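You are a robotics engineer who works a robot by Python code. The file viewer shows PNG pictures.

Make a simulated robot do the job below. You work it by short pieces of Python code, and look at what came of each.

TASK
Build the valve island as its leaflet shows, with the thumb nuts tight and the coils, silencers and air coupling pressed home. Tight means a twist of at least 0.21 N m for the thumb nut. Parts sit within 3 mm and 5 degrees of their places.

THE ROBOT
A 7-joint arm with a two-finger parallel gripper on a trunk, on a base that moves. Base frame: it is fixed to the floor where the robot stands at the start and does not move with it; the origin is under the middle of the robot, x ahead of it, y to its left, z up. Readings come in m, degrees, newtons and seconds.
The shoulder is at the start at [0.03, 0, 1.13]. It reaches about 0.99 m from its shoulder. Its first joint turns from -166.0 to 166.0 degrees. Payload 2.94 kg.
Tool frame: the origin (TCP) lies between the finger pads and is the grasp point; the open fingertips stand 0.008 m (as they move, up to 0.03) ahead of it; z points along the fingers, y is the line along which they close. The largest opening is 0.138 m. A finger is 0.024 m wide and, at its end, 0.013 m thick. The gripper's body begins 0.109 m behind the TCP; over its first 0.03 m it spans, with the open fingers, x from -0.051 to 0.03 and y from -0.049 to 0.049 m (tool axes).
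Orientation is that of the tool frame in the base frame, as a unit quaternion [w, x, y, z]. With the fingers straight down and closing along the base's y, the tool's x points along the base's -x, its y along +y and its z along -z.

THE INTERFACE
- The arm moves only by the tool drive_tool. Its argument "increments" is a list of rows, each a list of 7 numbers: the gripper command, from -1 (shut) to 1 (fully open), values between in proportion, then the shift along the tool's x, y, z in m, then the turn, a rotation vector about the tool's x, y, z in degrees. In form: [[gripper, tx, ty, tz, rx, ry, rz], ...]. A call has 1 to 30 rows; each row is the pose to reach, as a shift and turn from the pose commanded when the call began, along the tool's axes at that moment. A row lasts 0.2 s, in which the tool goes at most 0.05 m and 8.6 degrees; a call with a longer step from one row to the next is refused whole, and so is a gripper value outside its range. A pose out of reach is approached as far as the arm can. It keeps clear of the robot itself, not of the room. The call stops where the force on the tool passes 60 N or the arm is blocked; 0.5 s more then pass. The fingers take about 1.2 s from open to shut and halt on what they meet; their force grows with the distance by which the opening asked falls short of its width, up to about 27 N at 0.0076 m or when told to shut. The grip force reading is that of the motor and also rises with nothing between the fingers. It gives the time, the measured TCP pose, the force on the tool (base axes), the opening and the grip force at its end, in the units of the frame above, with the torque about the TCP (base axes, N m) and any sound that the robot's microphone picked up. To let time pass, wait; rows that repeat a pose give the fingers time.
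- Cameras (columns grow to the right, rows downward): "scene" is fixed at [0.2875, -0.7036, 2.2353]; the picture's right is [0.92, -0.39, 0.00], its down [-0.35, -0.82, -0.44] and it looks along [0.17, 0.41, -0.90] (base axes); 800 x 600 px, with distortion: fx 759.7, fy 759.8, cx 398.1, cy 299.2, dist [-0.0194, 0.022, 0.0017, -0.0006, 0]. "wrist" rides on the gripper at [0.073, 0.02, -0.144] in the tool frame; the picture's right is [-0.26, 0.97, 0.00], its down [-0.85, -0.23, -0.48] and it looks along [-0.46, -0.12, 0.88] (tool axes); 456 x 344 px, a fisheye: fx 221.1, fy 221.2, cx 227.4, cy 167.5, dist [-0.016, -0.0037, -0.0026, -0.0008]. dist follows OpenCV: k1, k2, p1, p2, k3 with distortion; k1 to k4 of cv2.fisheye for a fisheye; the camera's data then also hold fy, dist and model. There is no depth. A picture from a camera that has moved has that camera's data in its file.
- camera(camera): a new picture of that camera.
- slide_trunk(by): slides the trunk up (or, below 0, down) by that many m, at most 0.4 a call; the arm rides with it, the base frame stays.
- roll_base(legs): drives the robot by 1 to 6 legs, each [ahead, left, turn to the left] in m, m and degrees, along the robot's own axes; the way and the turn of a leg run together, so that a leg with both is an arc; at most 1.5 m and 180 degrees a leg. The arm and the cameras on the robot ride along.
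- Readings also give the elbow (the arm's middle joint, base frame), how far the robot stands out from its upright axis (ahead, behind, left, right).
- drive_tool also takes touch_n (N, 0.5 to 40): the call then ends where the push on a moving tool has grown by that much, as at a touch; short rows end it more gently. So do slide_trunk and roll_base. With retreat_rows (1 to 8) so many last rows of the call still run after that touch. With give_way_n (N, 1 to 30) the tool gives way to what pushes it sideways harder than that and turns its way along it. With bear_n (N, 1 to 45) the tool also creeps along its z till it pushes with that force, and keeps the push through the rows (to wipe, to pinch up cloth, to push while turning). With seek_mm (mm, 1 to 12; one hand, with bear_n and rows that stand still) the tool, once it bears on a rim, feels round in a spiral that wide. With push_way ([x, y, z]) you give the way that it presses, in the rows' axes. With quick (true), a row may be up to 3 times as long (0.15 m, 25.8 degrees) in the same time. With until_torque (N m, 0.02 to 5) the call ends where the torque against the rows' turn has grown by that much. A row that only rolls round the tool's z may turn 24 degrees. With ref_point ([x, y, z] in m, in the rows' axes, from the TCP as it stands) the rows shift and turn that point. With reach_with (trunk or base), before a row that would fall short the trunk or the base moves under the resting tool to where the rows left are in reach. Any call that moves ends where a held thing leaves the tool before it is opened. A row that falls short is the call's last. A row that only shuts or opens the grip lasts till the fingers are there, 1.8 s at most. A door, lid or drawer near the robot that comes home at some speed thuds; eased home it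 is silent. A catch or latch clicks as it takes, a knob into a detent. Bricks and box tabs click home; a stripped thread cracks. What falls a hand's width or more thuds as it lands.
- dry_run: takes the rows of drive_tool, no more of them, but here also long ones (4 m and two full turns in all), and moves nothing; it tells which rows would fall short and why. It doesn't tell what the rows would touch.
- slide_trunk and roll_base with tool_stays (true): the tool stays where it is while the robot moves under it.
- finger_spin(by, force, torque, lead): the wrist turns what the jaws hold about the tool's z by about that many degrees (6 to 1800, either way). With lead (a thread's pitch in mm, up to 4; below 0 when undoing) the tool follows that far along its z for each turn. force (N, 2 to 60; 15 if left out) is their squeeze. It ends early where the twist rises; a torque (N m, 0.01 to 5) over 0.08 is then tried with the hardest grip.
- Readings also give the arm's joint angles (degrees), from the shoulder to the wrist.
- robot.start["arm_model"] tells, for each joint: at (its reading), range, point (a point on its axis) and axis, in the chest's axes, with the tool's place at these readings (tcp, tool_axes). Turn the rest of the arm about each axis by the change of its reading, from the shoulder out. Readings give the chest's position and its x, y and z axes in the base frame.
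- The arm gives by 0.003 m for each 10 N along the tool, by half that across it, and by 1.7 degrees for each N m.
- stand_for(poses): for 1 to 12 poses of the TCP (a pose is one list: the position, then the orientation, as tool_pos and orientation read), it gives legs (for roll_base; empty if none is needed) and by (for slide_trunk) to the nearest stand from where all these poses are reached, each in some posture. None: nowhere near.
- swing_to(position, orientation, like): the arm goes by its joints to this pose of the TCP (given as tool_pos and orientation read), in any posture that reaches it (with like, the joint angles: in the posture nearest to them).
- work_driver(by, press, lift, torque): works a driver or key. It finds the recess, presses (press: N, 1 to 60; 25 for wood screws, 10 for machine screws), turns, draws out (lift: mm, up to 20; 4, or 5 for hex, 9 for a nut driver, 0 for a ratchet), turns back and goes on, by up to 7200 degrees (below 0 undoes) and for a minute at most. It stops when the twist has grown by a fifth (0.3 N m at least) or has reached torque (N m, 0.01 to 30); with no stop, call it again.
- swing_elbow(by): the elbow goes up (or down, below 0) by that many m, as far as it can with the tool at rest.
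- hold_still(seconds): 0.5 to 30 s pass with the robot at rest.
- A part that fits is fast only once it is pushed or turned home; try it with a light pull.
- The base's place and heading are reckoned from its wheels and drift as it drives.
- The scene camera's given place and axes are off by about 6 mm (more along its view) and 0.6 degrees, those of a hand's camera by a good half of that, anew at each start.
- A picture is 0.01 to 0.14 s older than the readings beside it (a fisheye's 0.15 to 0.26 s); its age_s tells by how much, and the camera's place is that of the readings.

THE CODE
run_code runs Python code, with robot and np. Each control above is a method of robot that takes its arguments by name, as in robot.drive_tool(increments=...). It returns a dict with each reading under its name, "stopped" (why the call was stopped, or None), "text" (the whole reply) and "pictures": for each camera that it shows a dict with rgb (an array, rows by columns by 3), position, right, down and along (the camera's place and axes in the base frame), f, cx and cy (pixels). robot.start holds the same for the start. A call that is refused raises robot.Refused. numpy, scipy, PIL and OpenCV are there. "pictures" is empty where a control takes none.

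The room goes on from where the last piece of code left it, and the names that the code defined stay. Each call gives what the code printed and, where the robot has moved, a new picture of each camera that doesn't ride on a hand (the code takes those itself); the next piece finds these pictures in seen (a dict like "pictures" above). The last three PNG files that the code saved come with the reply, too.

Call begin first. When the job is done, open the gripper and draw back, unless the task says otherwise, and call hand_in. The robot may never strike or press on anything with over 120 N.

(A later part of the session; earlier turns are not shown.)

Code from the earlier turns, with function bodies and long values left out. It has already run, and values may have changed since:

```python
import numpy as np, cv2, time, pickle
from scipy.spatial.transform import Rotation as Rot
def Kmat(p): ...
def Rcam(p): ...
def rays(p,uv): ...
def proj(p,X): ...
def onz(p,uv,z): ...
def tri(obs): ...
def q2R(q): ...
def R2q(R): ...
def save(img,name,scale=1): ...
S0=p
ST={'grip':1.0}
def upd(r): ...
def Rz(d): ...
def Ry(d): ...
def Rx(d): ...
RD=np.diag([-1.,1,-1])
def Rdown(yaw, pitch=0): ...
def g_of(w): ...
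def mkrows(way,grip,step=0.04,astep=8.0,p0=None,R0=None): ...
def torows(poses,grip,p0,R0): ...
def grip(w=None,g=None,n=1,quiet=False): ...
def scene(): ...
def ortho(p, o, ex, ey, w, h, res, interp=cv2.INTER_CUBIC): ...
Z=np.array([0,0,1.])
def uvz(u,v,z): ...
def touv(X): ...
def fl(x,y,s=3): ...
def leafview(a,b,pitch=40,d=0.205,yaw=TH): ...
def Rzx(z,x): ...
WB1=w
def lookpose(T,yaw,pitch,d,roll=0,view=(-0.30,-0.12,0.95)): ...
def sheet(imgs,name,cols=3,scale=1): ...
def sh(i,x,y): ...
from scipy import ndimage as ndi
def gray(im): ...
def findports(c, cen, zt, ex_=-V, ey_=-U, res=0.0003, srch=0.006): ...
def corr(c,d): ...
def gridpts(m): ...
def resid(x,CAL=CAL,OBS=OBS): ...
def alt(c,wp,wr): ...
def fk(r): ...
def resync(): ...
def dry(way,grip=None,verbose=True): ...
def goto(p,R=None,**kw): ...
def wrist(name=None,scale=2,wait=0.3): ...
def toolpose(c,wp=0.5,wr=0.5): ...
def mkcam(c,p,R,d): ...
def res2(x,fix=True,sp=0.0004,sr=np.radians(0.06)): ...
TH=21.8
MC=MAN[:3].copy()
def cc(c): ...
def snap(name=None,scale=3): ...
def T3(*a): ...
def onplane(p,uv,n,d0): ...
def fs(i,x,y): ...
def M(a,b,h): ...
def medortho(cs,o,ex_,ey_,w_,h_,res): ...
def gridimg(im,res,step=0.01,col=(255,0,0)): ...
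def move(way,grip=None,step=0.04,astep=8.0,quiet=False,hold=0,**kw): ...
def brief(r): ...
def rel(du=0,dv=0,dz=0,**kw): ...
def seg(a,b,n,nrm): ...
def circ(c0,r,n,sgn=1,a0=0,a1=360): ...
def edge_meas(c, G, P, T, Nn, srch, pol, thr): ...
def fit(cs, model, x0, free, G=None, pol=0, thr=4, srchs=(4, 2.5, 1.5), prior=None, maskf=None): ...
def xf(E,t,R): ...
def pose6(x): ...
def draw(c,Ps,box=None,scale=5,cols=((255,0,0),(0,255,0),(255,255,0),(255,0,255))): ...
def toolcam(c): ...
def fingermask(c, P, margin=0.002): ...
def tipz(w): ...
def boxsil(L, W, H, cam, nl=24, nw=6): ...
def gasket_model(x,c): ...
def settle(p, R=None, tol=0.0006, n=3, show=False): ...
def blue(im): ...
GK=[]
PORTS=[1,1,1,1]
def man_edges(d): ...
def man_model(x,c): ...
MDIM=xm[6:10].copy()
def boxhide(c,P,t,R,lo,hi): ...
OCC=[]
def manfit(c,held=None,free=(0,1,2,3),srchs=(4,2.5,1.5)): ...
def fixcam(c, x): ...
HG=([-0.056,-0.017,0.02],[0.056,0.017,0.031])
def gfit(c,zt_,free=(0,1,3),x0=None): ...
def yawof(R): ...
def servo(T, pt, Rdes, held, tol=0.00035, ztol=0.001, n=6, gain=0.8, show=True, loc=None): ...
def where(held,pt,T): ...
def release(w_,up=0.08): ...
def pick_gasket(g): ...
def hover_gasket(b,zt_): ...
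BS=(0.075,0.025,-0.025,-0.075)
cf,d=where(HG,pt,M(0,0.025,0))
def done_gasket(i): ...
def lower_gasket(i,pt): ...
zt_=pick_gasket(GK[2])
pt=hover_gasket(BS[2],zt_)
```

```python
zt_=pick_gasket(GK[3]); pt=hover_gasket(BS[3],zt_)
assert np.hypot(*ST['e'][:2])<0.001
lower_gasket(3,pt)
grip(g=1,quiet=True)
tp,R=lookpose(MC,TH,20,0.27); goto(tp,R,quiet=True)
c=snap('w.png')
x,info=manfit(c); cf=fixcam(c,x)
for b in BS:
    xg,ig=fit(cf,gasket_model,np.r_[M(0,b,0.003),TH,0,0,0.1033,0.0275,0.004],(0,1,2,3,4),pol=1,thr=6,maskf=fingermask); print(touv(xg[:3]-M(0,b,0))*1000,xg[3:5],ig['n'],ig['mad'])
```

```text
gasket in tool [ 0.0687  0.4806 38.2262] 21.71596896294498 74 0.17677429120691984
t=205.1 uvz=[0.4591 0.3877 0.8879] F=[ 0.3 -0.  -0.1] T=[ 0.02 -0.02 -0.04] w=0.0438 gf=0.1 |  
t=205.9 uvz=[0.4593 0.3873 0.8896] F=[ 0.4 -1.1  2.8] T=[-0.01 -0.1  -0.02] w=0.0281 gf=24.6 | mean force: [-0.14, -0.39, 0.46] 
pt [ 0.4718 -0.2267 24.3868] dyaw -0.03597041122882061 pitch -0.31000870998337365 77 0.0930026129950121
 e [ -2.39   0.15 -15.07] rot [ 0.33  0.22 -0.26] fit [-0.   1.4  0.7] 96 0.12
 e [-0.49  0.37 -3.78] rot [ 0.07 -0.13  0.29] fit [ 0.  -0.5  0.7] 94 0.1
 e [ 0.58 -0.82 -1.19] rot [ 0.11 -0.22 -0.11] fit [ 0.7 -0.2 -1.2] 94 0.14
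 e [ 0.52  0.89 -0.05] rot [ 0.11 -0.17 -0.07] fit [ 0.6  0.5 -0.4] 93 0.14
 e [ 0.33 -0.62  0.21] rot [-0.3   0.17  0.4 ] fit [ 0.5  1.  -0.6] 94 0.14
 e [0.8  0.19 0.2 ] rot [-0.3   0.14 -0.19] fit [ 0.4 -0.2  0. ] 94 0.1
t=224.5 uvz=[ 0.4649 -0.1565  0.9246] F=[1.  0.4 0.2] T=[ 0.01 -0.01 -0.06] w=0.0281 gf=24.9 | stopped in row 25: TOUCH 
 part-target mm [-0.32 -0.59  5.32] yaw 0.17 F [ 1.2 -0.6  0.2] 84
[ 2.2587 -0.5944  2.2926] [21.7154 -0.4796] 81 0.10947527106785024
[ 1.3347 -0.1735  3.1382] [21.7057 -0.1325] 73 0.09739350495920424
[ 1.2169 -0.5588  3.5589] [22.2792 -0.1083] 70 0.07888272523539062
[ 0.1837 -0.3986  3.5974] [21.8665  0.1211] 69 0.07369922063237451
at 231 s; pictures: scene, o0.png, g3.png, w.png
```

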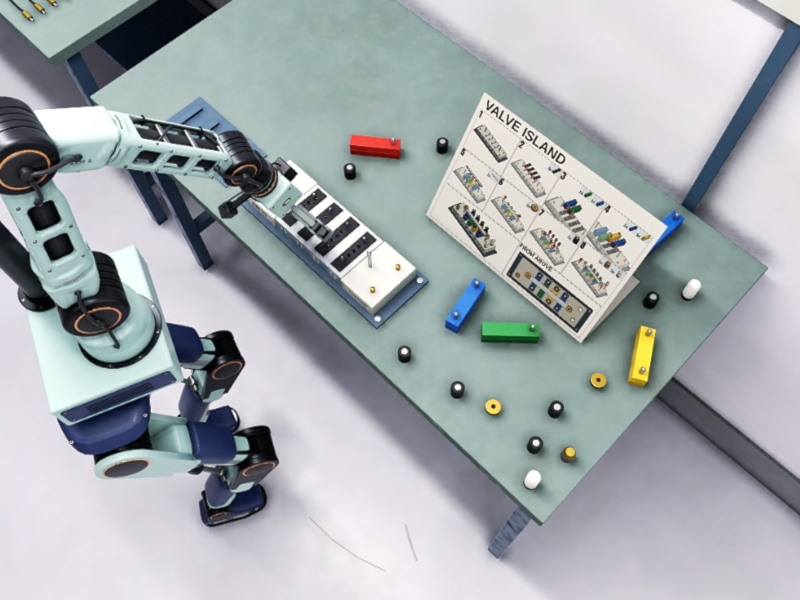

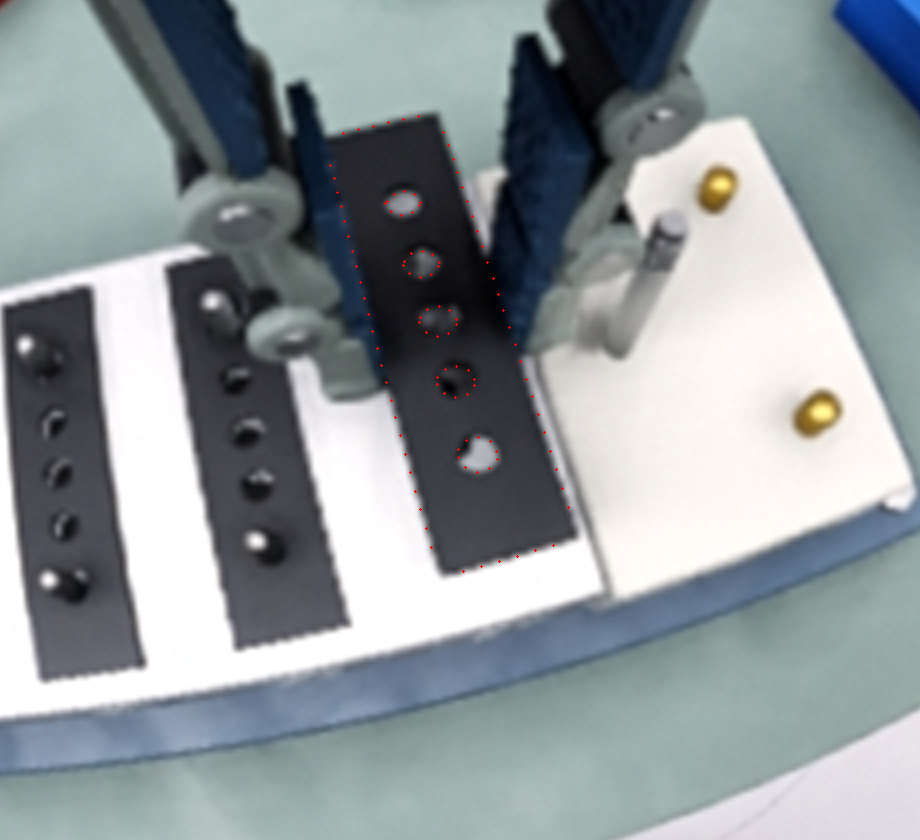

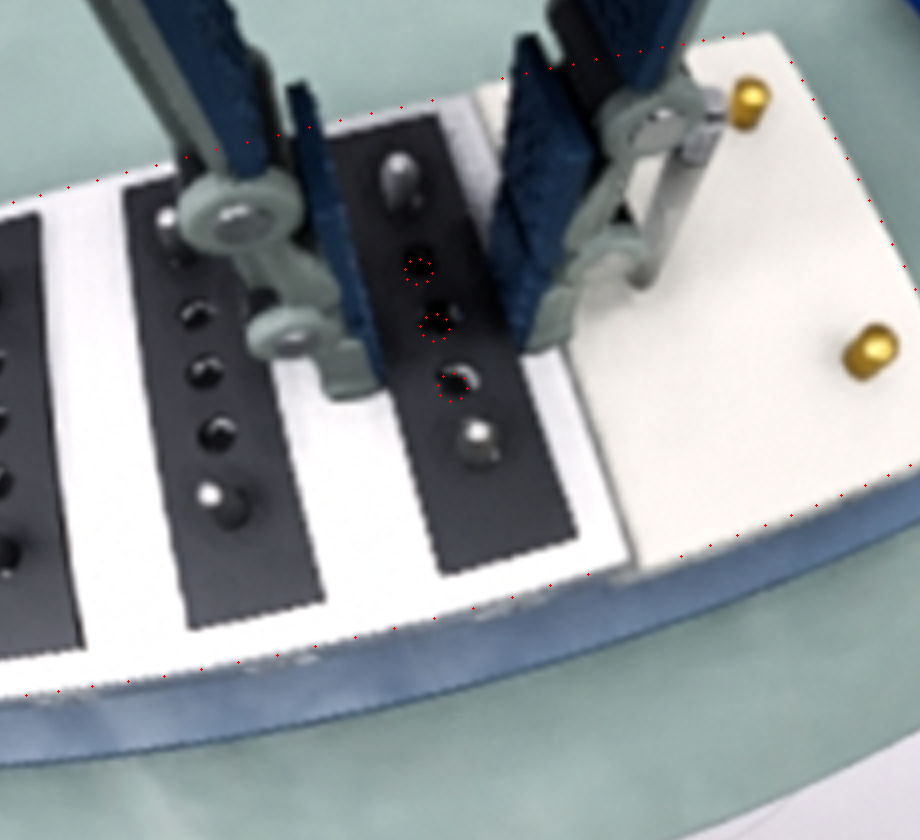

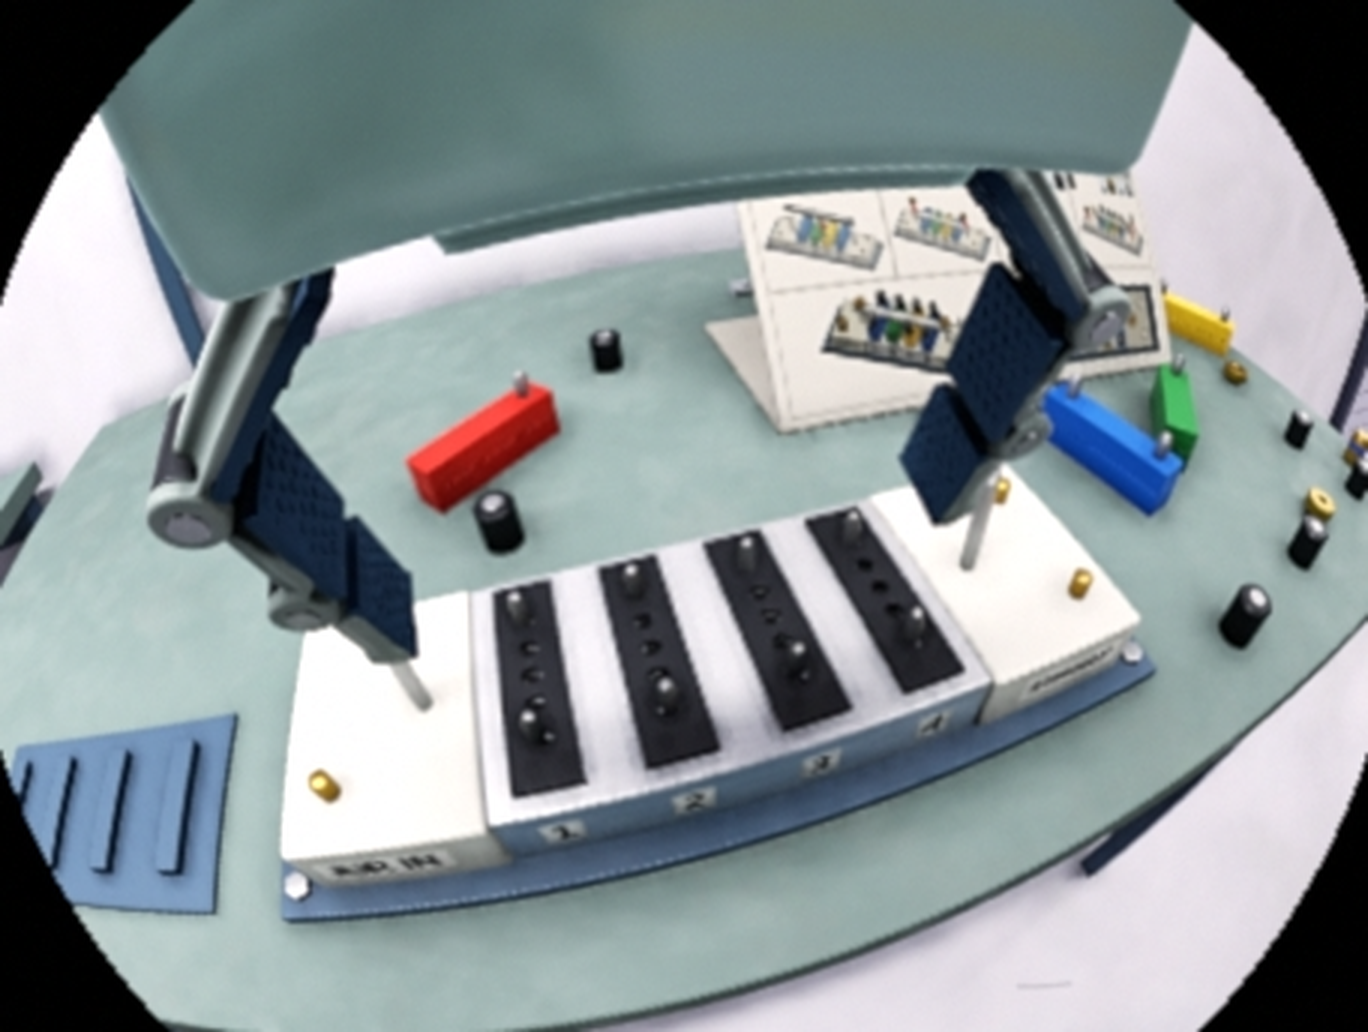

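```python
print(touv(onz(S0,[(467,303),(510,330)],0.87)))
VC=uvz(0.56,-0.43,0.87)
VV=[]
for (yaw,pitch,d) in [(TH,0,0.27),(TH-70,30,0.26),(TH-20,35,0.27)]:
    tp,R=lookpose(VC,yaw,pitch,d)
    way=[(np.r_[ST['cp'][:2],1.04],None),(np.r_[tp[:2],1.04],R),(tp,R)]
    print(touv(tp))
    if dry(way):
        move(way); VV.append(snap(f'w{len(VV)}.png'))
```

```text
[[ 0.5724 -0.3883  0.87  ]
 [ 0.5888 -0.4881  0.87  ]]
[ 0.5523 -0.4177  0.9816]
every row is in reach
t=234.2 uvz=[ 0.5552 -0.4183  0.9835] F=[-0.   0.2  0.7] T=[-0.02  0.01 -0.04] w=0.138 gf=0.1 |  
[ 0.5516 -0.3744  0.9561]
every row is in reach
t=238.1 uvz=[ 0.5555 -0.3747  0.9576] F=[ 1.  -0.6  0.2] T=[-0.    0.02  0.03] w=0.138 gf=0.1 |  
[ 0.4981 -0.3944  0.957 ]
every row is in reach
t=241.6 uvz=[ 0.5028 -0.3923  0.9561] F=[-0.2 -0.   0.3] T=[0.02 0.02 0.02] w=0.138 gf=0.1 |
at 242 s; pictures: scene, w0.png, w1.png, w2.png
```

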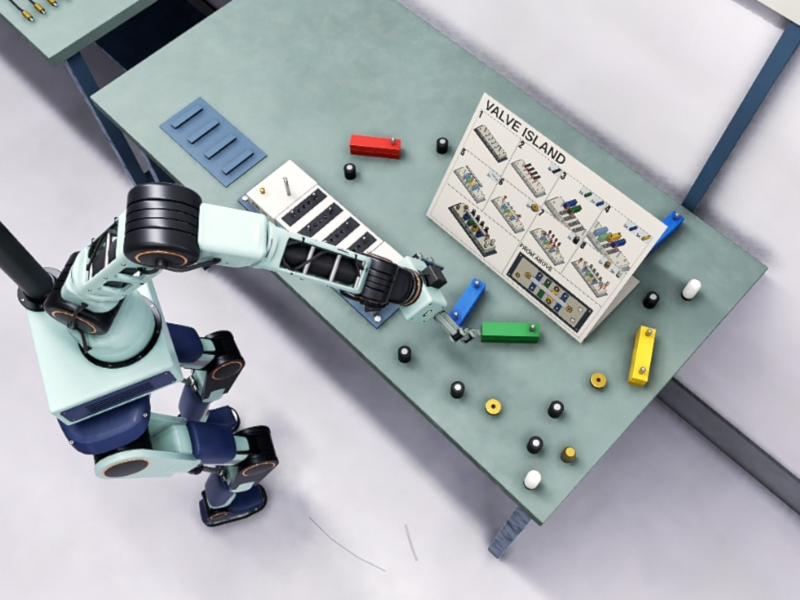

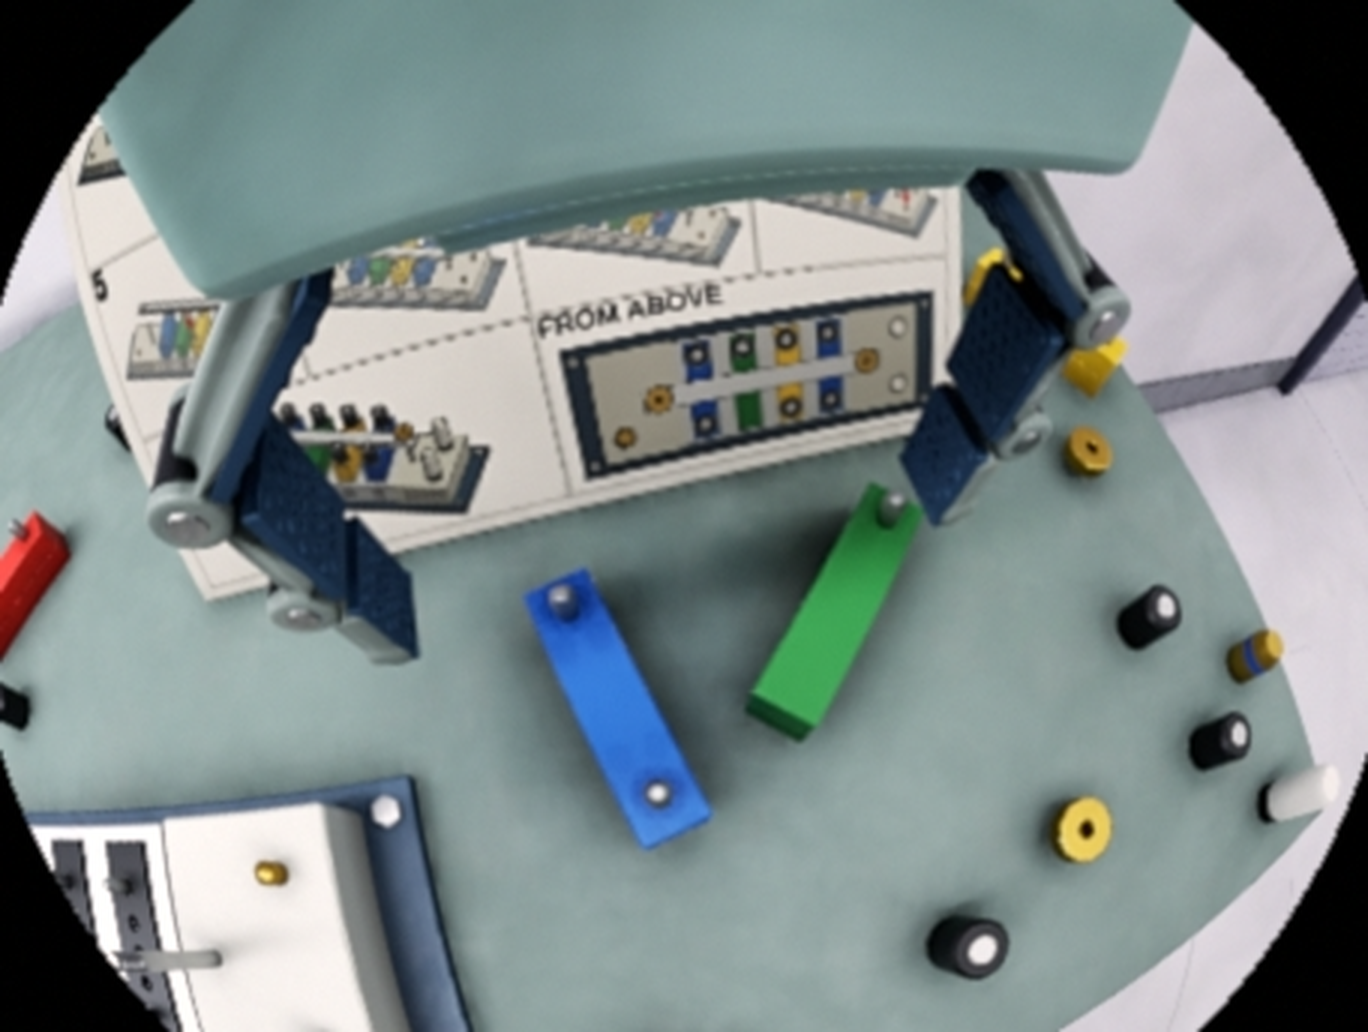

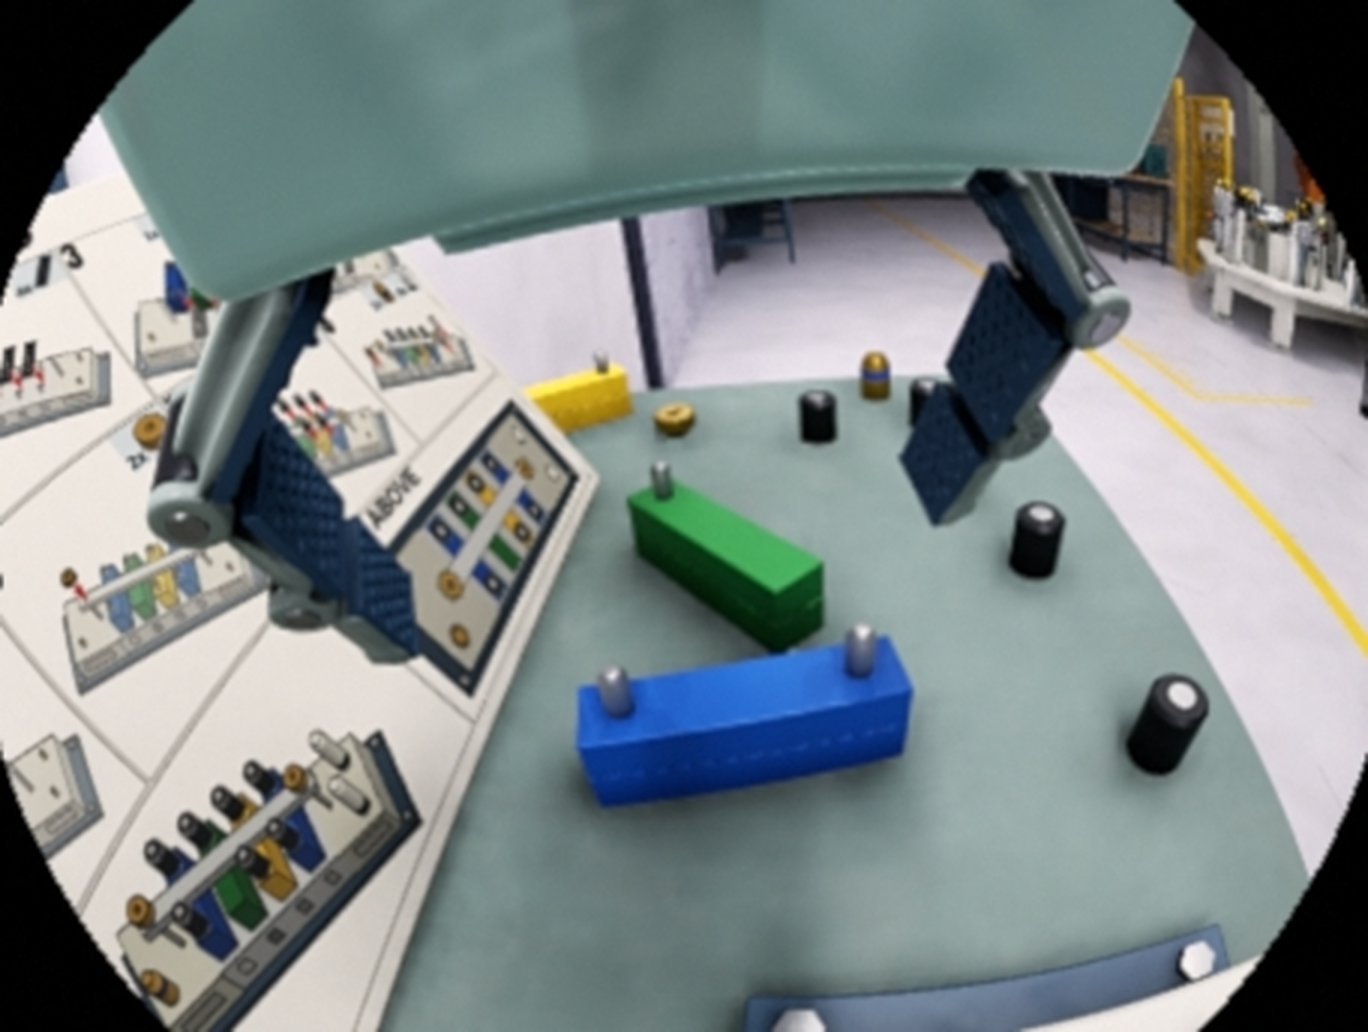

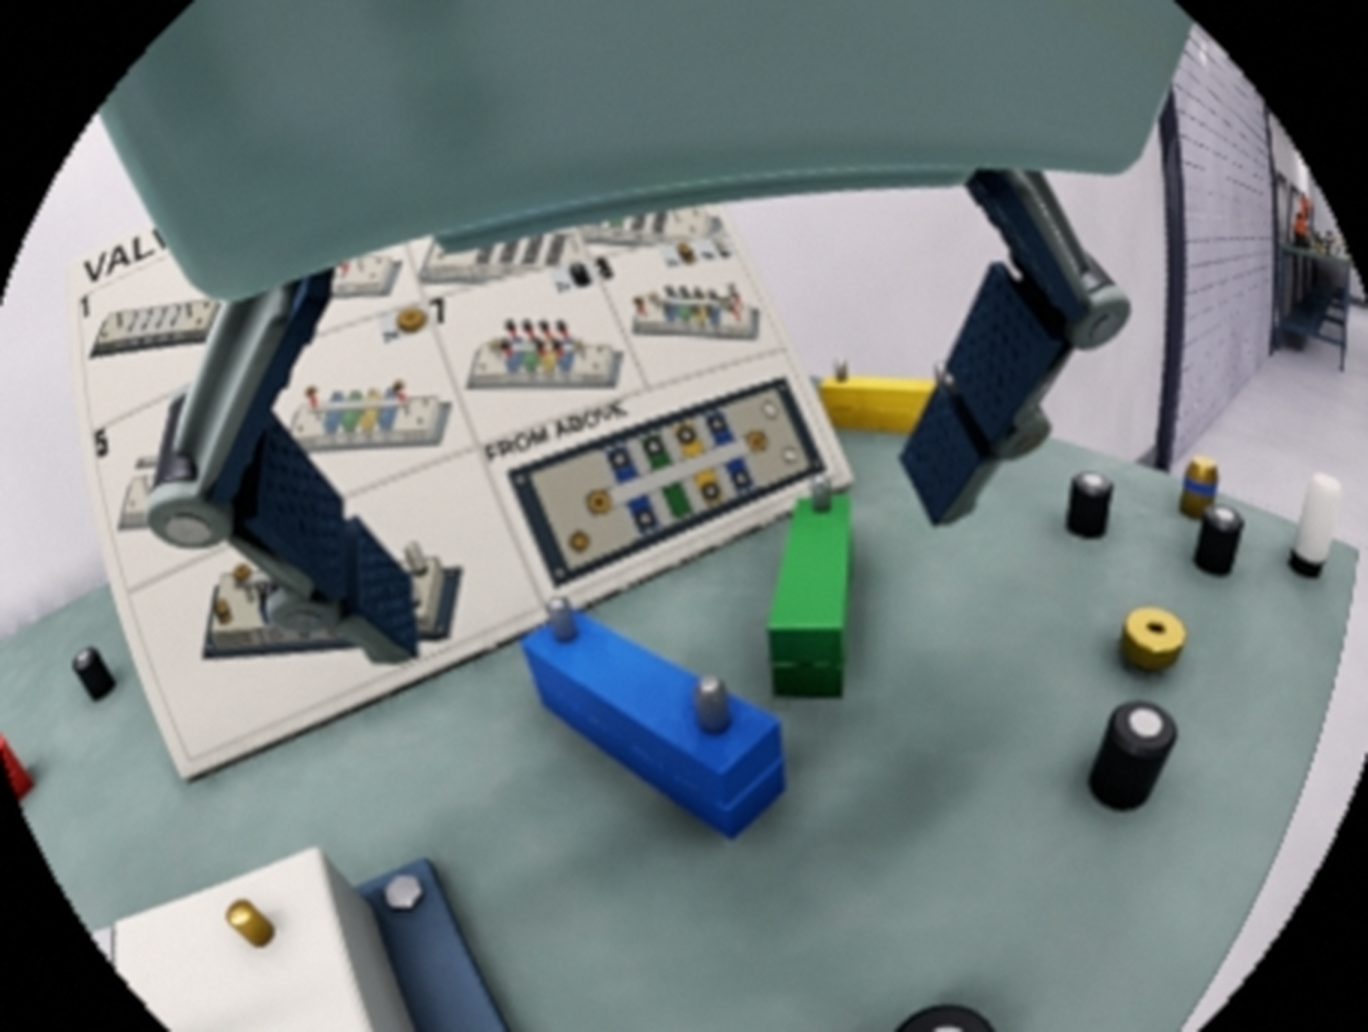

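```python
print('skirting',touv(onz(S0,[(662,397),(800,503),(676,380),(800,470)],0.0)))
print('table leg',touv(onz(S0,[(495,555)],0.0)))
print('post',touv(tri([(VV[1],fl(655,385)),(VV[2],fl(1163,465))])[0]))
print('post base',touv(onz(VV[0],[fl(1283,392),fl(1160,412)],0.0)))
print('wall foot',touv(onz(VV[1],[fl(668,385),fl(715,270)],0.0)),touv(onz(VV[2],[fl(1175,470),fl(1270,352)],0.0)))
print('bluepost',touv(tri([(S0,(797,24)),(WB1,fl(135,720))])[0]))
def T3(cs,*a): 
    X,e=tri([(cs[i],fl(*xy)) for i,xy in enumerate(a) if xy is not None]); print(touv(X),np.round(e,2)); return X
print('blue'); b1=T3(VV,(524,597),(578,745),(522,643)); b2=T3(VV,(585,568),(578,685),(577,610)); b3=T3(VV,(712,816),(888,637),(780,718)); b4=T3(VV,(646,850),(913,688),(722,772))
T3(VV,(657,793),(862,630),(710,683)); T3(VV,None,(903,755),(733,838))
print('green'); g1=T3(VV,(750,692),(775,592),(768,628)); g2=T3(VV,(812,725),(823,563),(842,628)); g3=T3(VV,(872,483),(628,495),(797,497));T3(VV,(897,497),(660,465),(822,483))
```

```text
skirting [[ 1.1229 -0.797   0.    ]
 [ 1.1443 -1.2748  0.    ]
 [ 1.1993 -0.7948  0.    ]
 [ 1.2283 -1.2228  0.    ]]
table leg [[ 0.4095 -0.7425  0.    ]]
post [ 0.9727 -2.4239  0.2203]
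post base [[ 1.0368 -2.7319  0.    ]
 [ 1.0719 -1.9348  0.    ]]
wall foot [[ 1.0715 -3.1021  0.    ]
 [ 1.0567 -5.9263  0.    ]] [[ 1.0273 -2.882   0.    ]
 [ 1.051  -5.8903  0.    ]]
bluepost [ 1.0633 -0.5654  1.3795]
blue
[ 0.5947 -0.3657  0.8852] [0.11 1.11 0.91]
[ 0.6011 -0.3929  0.8847] [0.34 1.04 0.73]
[ 0.4938 -0.4141  0.8858] [0.58 0.17 0.63]
[ 0.4881 -0.3883  0.8858] [0.79 0.44 1.11]
[ 0.5052 -0.398   0.9038] [0.28 0.33 0.56]
[ 0.4883 -0.3872  0.8517] [0.01 0.01]
green
[ 0.5341 -0.4411  0.8859] [0.14 0.5  0.58]
[ 0.5149 -0.4599  0.8854] [0.49 0.3  0.34]
[ 0.6074 -0.5212  0.8865] [0.55 0.51 0.93]
[ 0.5897 -0.5223  0.9005] [0.95 1.26 1.6 ]
at 242 s; pictures: none, as the robot has not moved
```

```python
def red(im): return im[...,0].astype(float)
def valve_model(x,c):
    t,R=pose6(x); cam=R.T@(np.array(c['position'])-t)
    return xf(boxsil(x[6],x[7],x[8],cam,nl=24,nw=8),t,R)
def valve_top(x,c):
    t,R=pose6(x); return xf(boxsil(x[6],x[7],0,np.zeros(3),nl=24,nw=8),t,R)
def stemmask(x):
    t,R=pose6(x)
    def mk(c,P):
        v=fingermask(c,P)
        for a in (-0.04,0.04): v&=~boxhide(c,P,t,R,[a-0.0065,-0.0065,0],[a+0.0065,0.0065,0.02])
        return v
    return mk
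VP={}
for k,(u0,v0,a0) in dict(blue1=(0.5444,-0.3902,11.6),green=(0.561,-0.491,-47.6)).items():
    x0=np.r_[uvz(u0,v0,0.8855),TH+a0,0,0,0.11,0.028,0.034]
    x,info=fit(VV,valve_model,x0,[0,1,2,3,6,7,8],G=red,pol=1,thr=4,maskf=stemmask(x0)); VP[k]=x
    print(k,touv(x[:3]),x[3]-TH,x[6:],info['n'],info['mad'])
    dry([(np.r_[x[:2],1.0],Rdown(x[3])),(np.r_[x[:2],0.897],Rdown(x[3]))])
save(draw(VV[1],[valve_model(x,VV[1]) for x in VP.values()]+[valve_top(x,VV[1]) for x in VP.values()]),'o0.png')
```

```text
blue1 [ 0.5446 -0.3901  0.8813] 12.077341600050854 [0.1122 0.0321 0.0273] 166 0.333551295863332
every row is in reach
green [ 0.5618 -0.4911  0.8858] -47.29011307536927 [0.1093 0.0276 0.0347] 132 0.1376252881754061
would fall short: row 3, 4, 5 (row 3: the arm is stretched; short by 0.009 m and 3.0 degrees; no clear posture reaches the last pose from here; it does with the base 0.1 m ahead and 0.0 to the left; it does with the tool turned by [-6.0, -14.0, 0.0] degrees about the base axes; with reach_with the robot looks for a place from which the rows are in reach)
at 242 s; pictures: scene, o0.png
```

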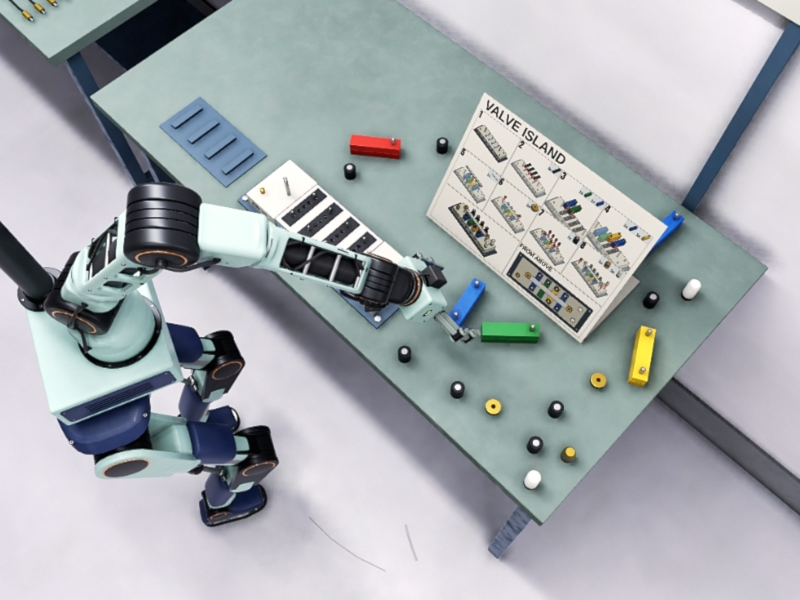

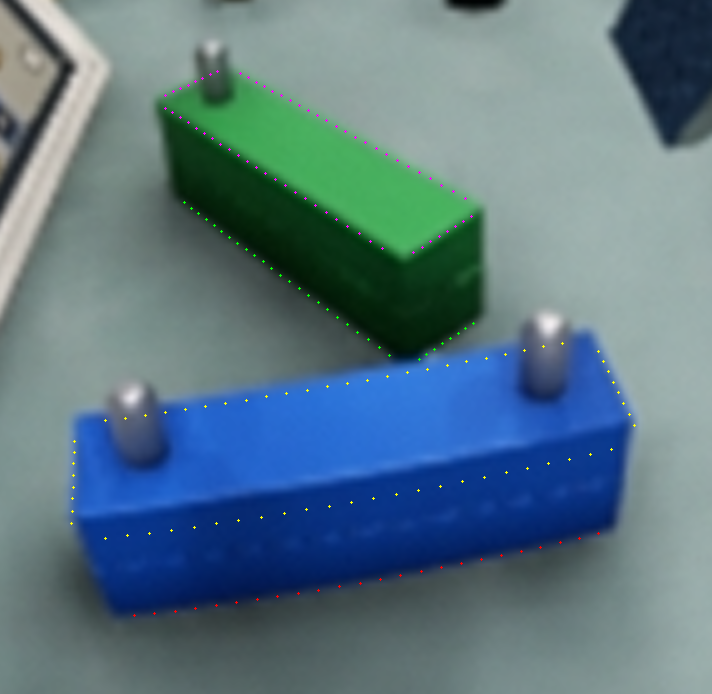

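```python
_edge_meas=edge_meas
def edge_meas(c,G,P,T,Nn,srch,pol,thr):
    if G.ndim==2: return _edge_meas(c,G,P,T,Nn,srch,pol,thr)
    uv=proj(c,P); t=proj(c,P+T*1e-4)-uv; t/=np.linalg.norm(t,axis=1)[:,None]+1e-12
    n=np.c_[-t[:,1],t[:,0]]
    ss=np.arange(-srch-1,srch+1.01,0.25); g=0
    for ch in range(3):
        pr=0; Gc=ndi.spline_filter(G[...,ch],order=3,mode='nearest')
        for k in (-1,0,1):
            xy=uv[:,None,:]+ss[None,:,None]*n[:,None,:]+k*0.7*t[:,None,:]
            pr=pr+ndi.map_coordinates(Gc,[xy[...,1],xy[...,0]],order=3,mode='nearest',prefilter=False)/3
        g=g+(ndi.gaussian_filter1d(pr,2,axis=1,order=1)/0.25)**2
    g=np.sqrt(g/3)
    gi=g[:,4:-4]; j=gi.argmax(1)+4; ii=np.arange(len(P))
    a,b,d=g[ii,j-1],g[ii,j],g[ii,j+1]
    ok=(b>thr)&(b>=a)&(b>=d)&(uv[:,0]>3)&(uv[:,0]<452)&(uv[:,1]>3)&(uv[:,1]<340)
    off=ss[j]+0.25*np.clip(0.5*(a-d)/(a-2*b+d-1e-9),-1,1)
    return n,uv+n*off[:,None],ok
def rgb(im): return im.astype(float)
def valve_model(x,c):
    t,R=pose6(x); cam=R.T@(np.array(c['position'])-t); L,W,H=x[6:9]
    E=[boxsil(L,W,0,np.zeros(3),nl=24,nw=8)]
    c0=ST.get('vcam',{}).get(c['id'],cam)
    for s_ in (1,-1):
        if s_*c0[1]>W/2+0.04: E.append(seg([-L/2*.9,s_*W/2,-H],[L/2*.9,s_*W/2,-H],12,[0,s_,0]))
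        if s_*c0[0]>L/2+0.04: E.append(seg([s_*L/2,-W/2*.8,-H],[s_*L/2,W/2*.8,-H],5,[s_,0,0]))
    return xf(np.vstack(E),t,R)
def vfit(cs,x0,free=(0,1,3),srchs=(5,3,1.5),prior=None,mask=None):
    if isinstance(cs,dict): cs=[cs]
    t,R=pose6(x0); ST['vcam']={c['id']:R.T@(np.array(c['position'])-t) for c in cs}
    m0=stemmask(x0); mk=m0 if mask is None else (lambda c,P:m0(c,P)&mask(c,P))
    return fit(cs,valve_model,x0,free,G=rgb,thr=4,maskf=mk,srchs=srchs,prior=prior)
for k,(u0,v0,a0) in dict(blue1=(0.5444,-0.3902,11.6),green=(0.561,-0.491,-47.6)).items():
    x0=np.r_[uvz(u0,v0,0.8855),TH+a0,0,0,0.11,0.028,0.034]
    x,info=vfit(VV,x0,[0,1,2,3,6,7,8],srchs=(2.5,1.5)); VP[k]=x
    print(k,touv(x[:3]),x[3]-TH,x[6:],info['n'],info['mad'])
VD=[0.11,0.028,0.035]
def over_valve(x,yaw=None,zsafe=1.03,pitch=0,off=0):
    grip(0.05,quiet=True); yaw=x[3] if yaw is None else yaw
    R=Rdown(yaw,pitch); G=np.r_[x[:2],0.8675]+off*Rz(yaw)[:,0]; p=G-R[:,2]*0.030+Z*0.045
    way=[(np.r_[ST['cp'][:2],max(zsafe,ST['cp'][2])],None),(np.r_[p[:2],zsafe],R),(p,R)]
    assert dry(way,verbose=False) or dry(way)
    move(way,quiet=True)
    c=snap(); xx,info=vfit(c,np.r_[x[:2],0.8855,x[3],0,0,VD],srchs=(6,3,1.5))
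    print('valve',touv(xx[:3]),xx[3]-TH,'in tool',c['Rt'].T@(xx[:3]-c['P'])*1000,info['n'],info['mad'])
    save(draw(c,[valve_model(xx,c)],box=(110,20,340,230),scale=4),'o0.png')
    return xx,c
xx,c=over_valve(VP['blue1'])
```

```text
blue1 [ 0.5447 -0.3901  0.8857] 11.997020866269263 [0.1094 0.028  0.0347] 196 0.23115348637375088
green [ 0.5616 -0.491   0.886 ] -46.8666073791007 [0.1094 0.0276 0.035 ] 190 0.17829612974983844
valve [ 0.5448 -0.3901  0.8855] 12.001141678674255 in tool [ 3.0108  1.5863 59.0555] 59 0.12673166787914708
at 246 s; pictures: scene, o0.png
```

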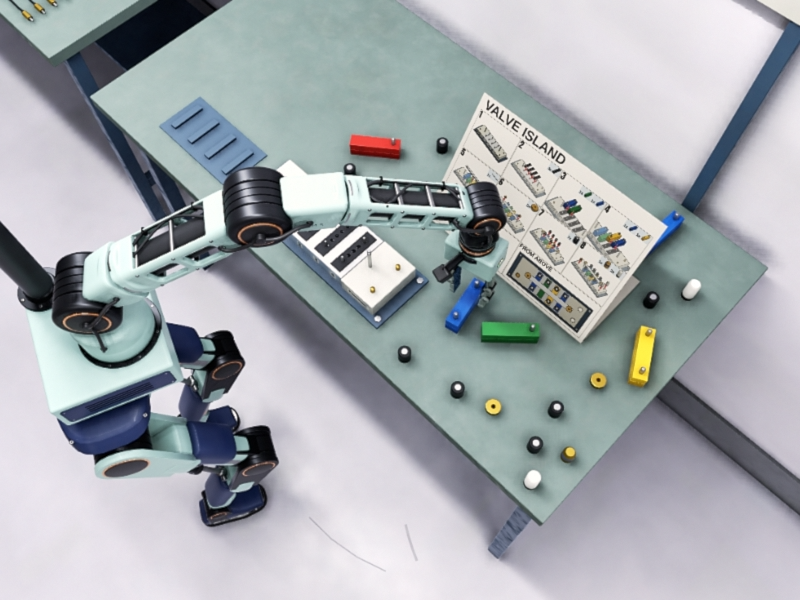

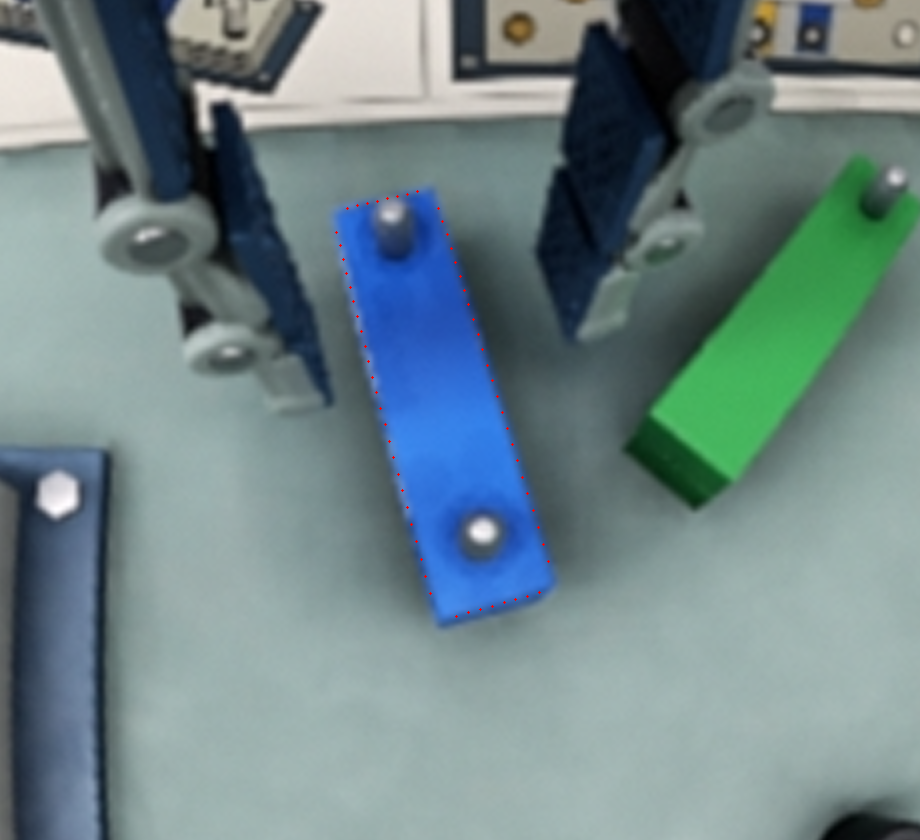

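```python
def valve_model(x,c):
    t,R=pose6(x); cam=R.T@(np.array(c['position'])-t); L,W,H=x[6:9]
    E=[boxsil(L,W,0,np.zeros(3),nl=24,nw=8)]
    c0=ST.get('vcam',{}).get(c['id'],cam)
    for s_ in (1,-1):
        if s_*c0[1]>W/2+0.02: E.append(seg([-L/2*.9,s_*W/2,-H],[L/2*.9,s_*W/2,-H],12,[0,s_,0]))
        if s_*c0[0]>L/2+0.012: E.append(seg([s_*L/2,-W/2*.8,-H],[s_*L/2,W/2*.8,-H],8,[s_,0,0]))
    return xf(np.vstack(E),t,R)
def grab_valve(xx,c,off=0,lift=0.03):
    G=np.r_[xx[:2],0.8675]+off*Rz(xx[3])[:,0]
    d=G-(c['P']+c['Rt'][:,2]*0.030)
    goto(ST['cp']+d*[1,1,0.35],step=0.01,quiet=True)
    r=goto(ST['cp']+d*[0,0,0.65],step=0.005,touch_n=6); assert not ST['bad']
    r=grip(0.016); assert 0.025<r['gripper_width']<0.03
    c0=snap(); x0,info=vfit(c0,np.r_[xx[:2],0.8857,xx[3],0,0,VD],srchs=(4,2,1.2))
    pt=c0['Rt'].T@(x0[:3]-c0['P']); Rp=c0['Rt'].T@pose6(x0)[1]
    print('on table: pt',pt*1000,np.degrees(Rot.from_matrix(RD@Rp).as_rotvec()),info['n'],info['mad'])
    rel(dz=lift,step=0.006)
    return pt,Rp,c0
def inhand_valve(c,pt,Rp,free=(0,1,2,3,4)):
    Rw=c['Rt']@Rp; e=Rot.from_matrix(Rw).as_euler('ZYX',degrees=True)
    x0,info=vfit(c,np.r_[c['P']+c['Rt']@pt,e,VD],free,srchs=(2,1.2),prior={2:0.0005,4:0.5})
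    pt=c['Rt'].T@(x0[:3]-c['P']); Rp=c['Rt'].T@pose6(x0)[1]
    print('in hand: pt',pt*1000,np.degrees(Rot.from_matrix(RD@Rp).as_rotvec()),info['n'],info['mad'])
    save(draw(c,[valve_model(x0,c)],box=(110,20,340,230),scale=4),'o1.png')
    return pt,Rp
pt,Rp,c0=grab_valve(xx,c)
c1=snap(); pt1,Rp1=inhand_valve(c1,pt,Rp)
```

```text
t=249.0 uvz=[ 0.5425 -0.3874  0.8962] F=[ 0.   0.1 -0.7] T=[ 0.03 -0.01 -0.02] w=0.0494 gf=0.0 |  
t=249.8 uvz=[ 0.5425 -0.3877  0.8963] F=[0.1 0.1 0.4] T=[-0.02  0.07 -0.01] w=0.0279 gf=27.6 | mean force: [-0.07, 0.01, 0.22] 
on table: pt [-1.961  -0.1249 11.3956] [ 0.2926  0.0563 -0.2637] 40 0.20957682927519178
t=252.0 uvz=[ 0.5426 -0.3864  0.9254] F=[ 0.4 -0.8 -3. ] T=[-0.01  0.01  0.03] w=0.0279 gf=27.1 |  
in hand: pt [-1.5782  0.7573  6.9225] [ 0.2925  0.2339 -0.0942] 40 0.09107318773571565
at 252 s; pictures: scene, o1.png
```

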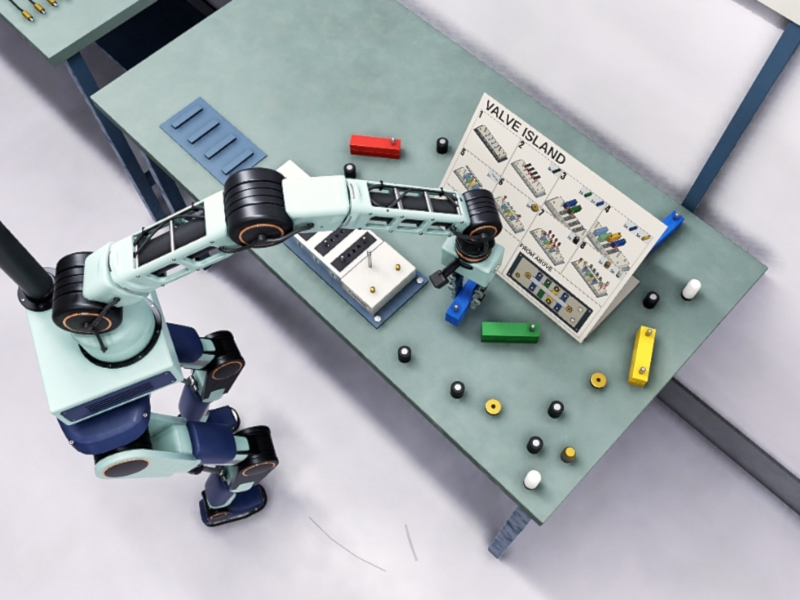

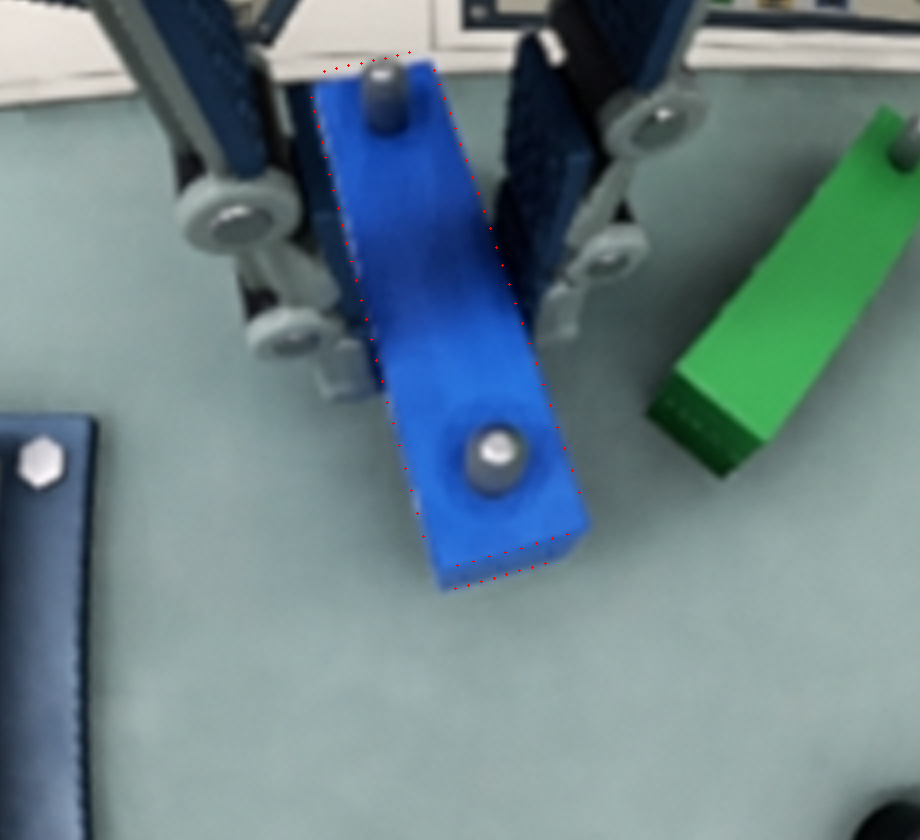

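```python
def stemmask(x):
    t,R=pose6(x)
    def mk(c,P):
        v=fingermask(c,P,0.0005)
        for a in (-0.04,0.04): v&=~boxhide(c,P,t,R,[a-0.005,-0.0055,0.001],[a+0.005,0.0055,0.018])
        return v
    return mk
pt1,Rp1=inhand_valve(c1,pt,Rp,free=(0,1,3))
_=inhand_valve(c1,pt,Rp,free=(0,1,3,4))
x0,info=vfit(c1,np.r_[c1['P']+c1['Rt']@pt,Rot.from_matrix(c1['Rt']@Rp).as_euler('ZYX',degrees=True),VD],(0,1,3,6,7),srchs=(2,1.2)); print(c1['Rt'].T@(x0[:3]-c1['P'])*1000,x0[6:])
goto(np.r_[ST['cp'][:2],1.03],quiet=True)
goto(M(0,0.075,0.135),Rdown(TH),quiet=True)
goto(M(0,0.075,0.085),step=0.02)
c=snap('w.png')
pt2,Rp2=inhand_valve(c,pt,Rp,free=(0,1,3))
```

```text
in hand: pt [-2.0325 -0.1059 11.3955] [ 0.2925  0.0563 -0.1936] 43 0.1382457393046767
in hand: pt [-2.12   -0.1122 11.3954] [ 0.2933  0.3906 -0.2441] 43 0.1577348596292396
[-2.0136  0.2513 11.3946] [0.1099 0.0289 0.035 ]
t=257.0 uvz=[ 0.465  -0.0068  0.9778] F=[-0.5  0.6 -2. ] T=[-0.01 -0.01 -0.01] w=0.0279 gf=27.0 |  
in hand: pt [-2.1098 -0.0187 11.395 ] [ 0.2926  0.0561 -0.2205] 43 0.18180054219862873
at 257 s; pictures: scene, w.png, o1.png
```

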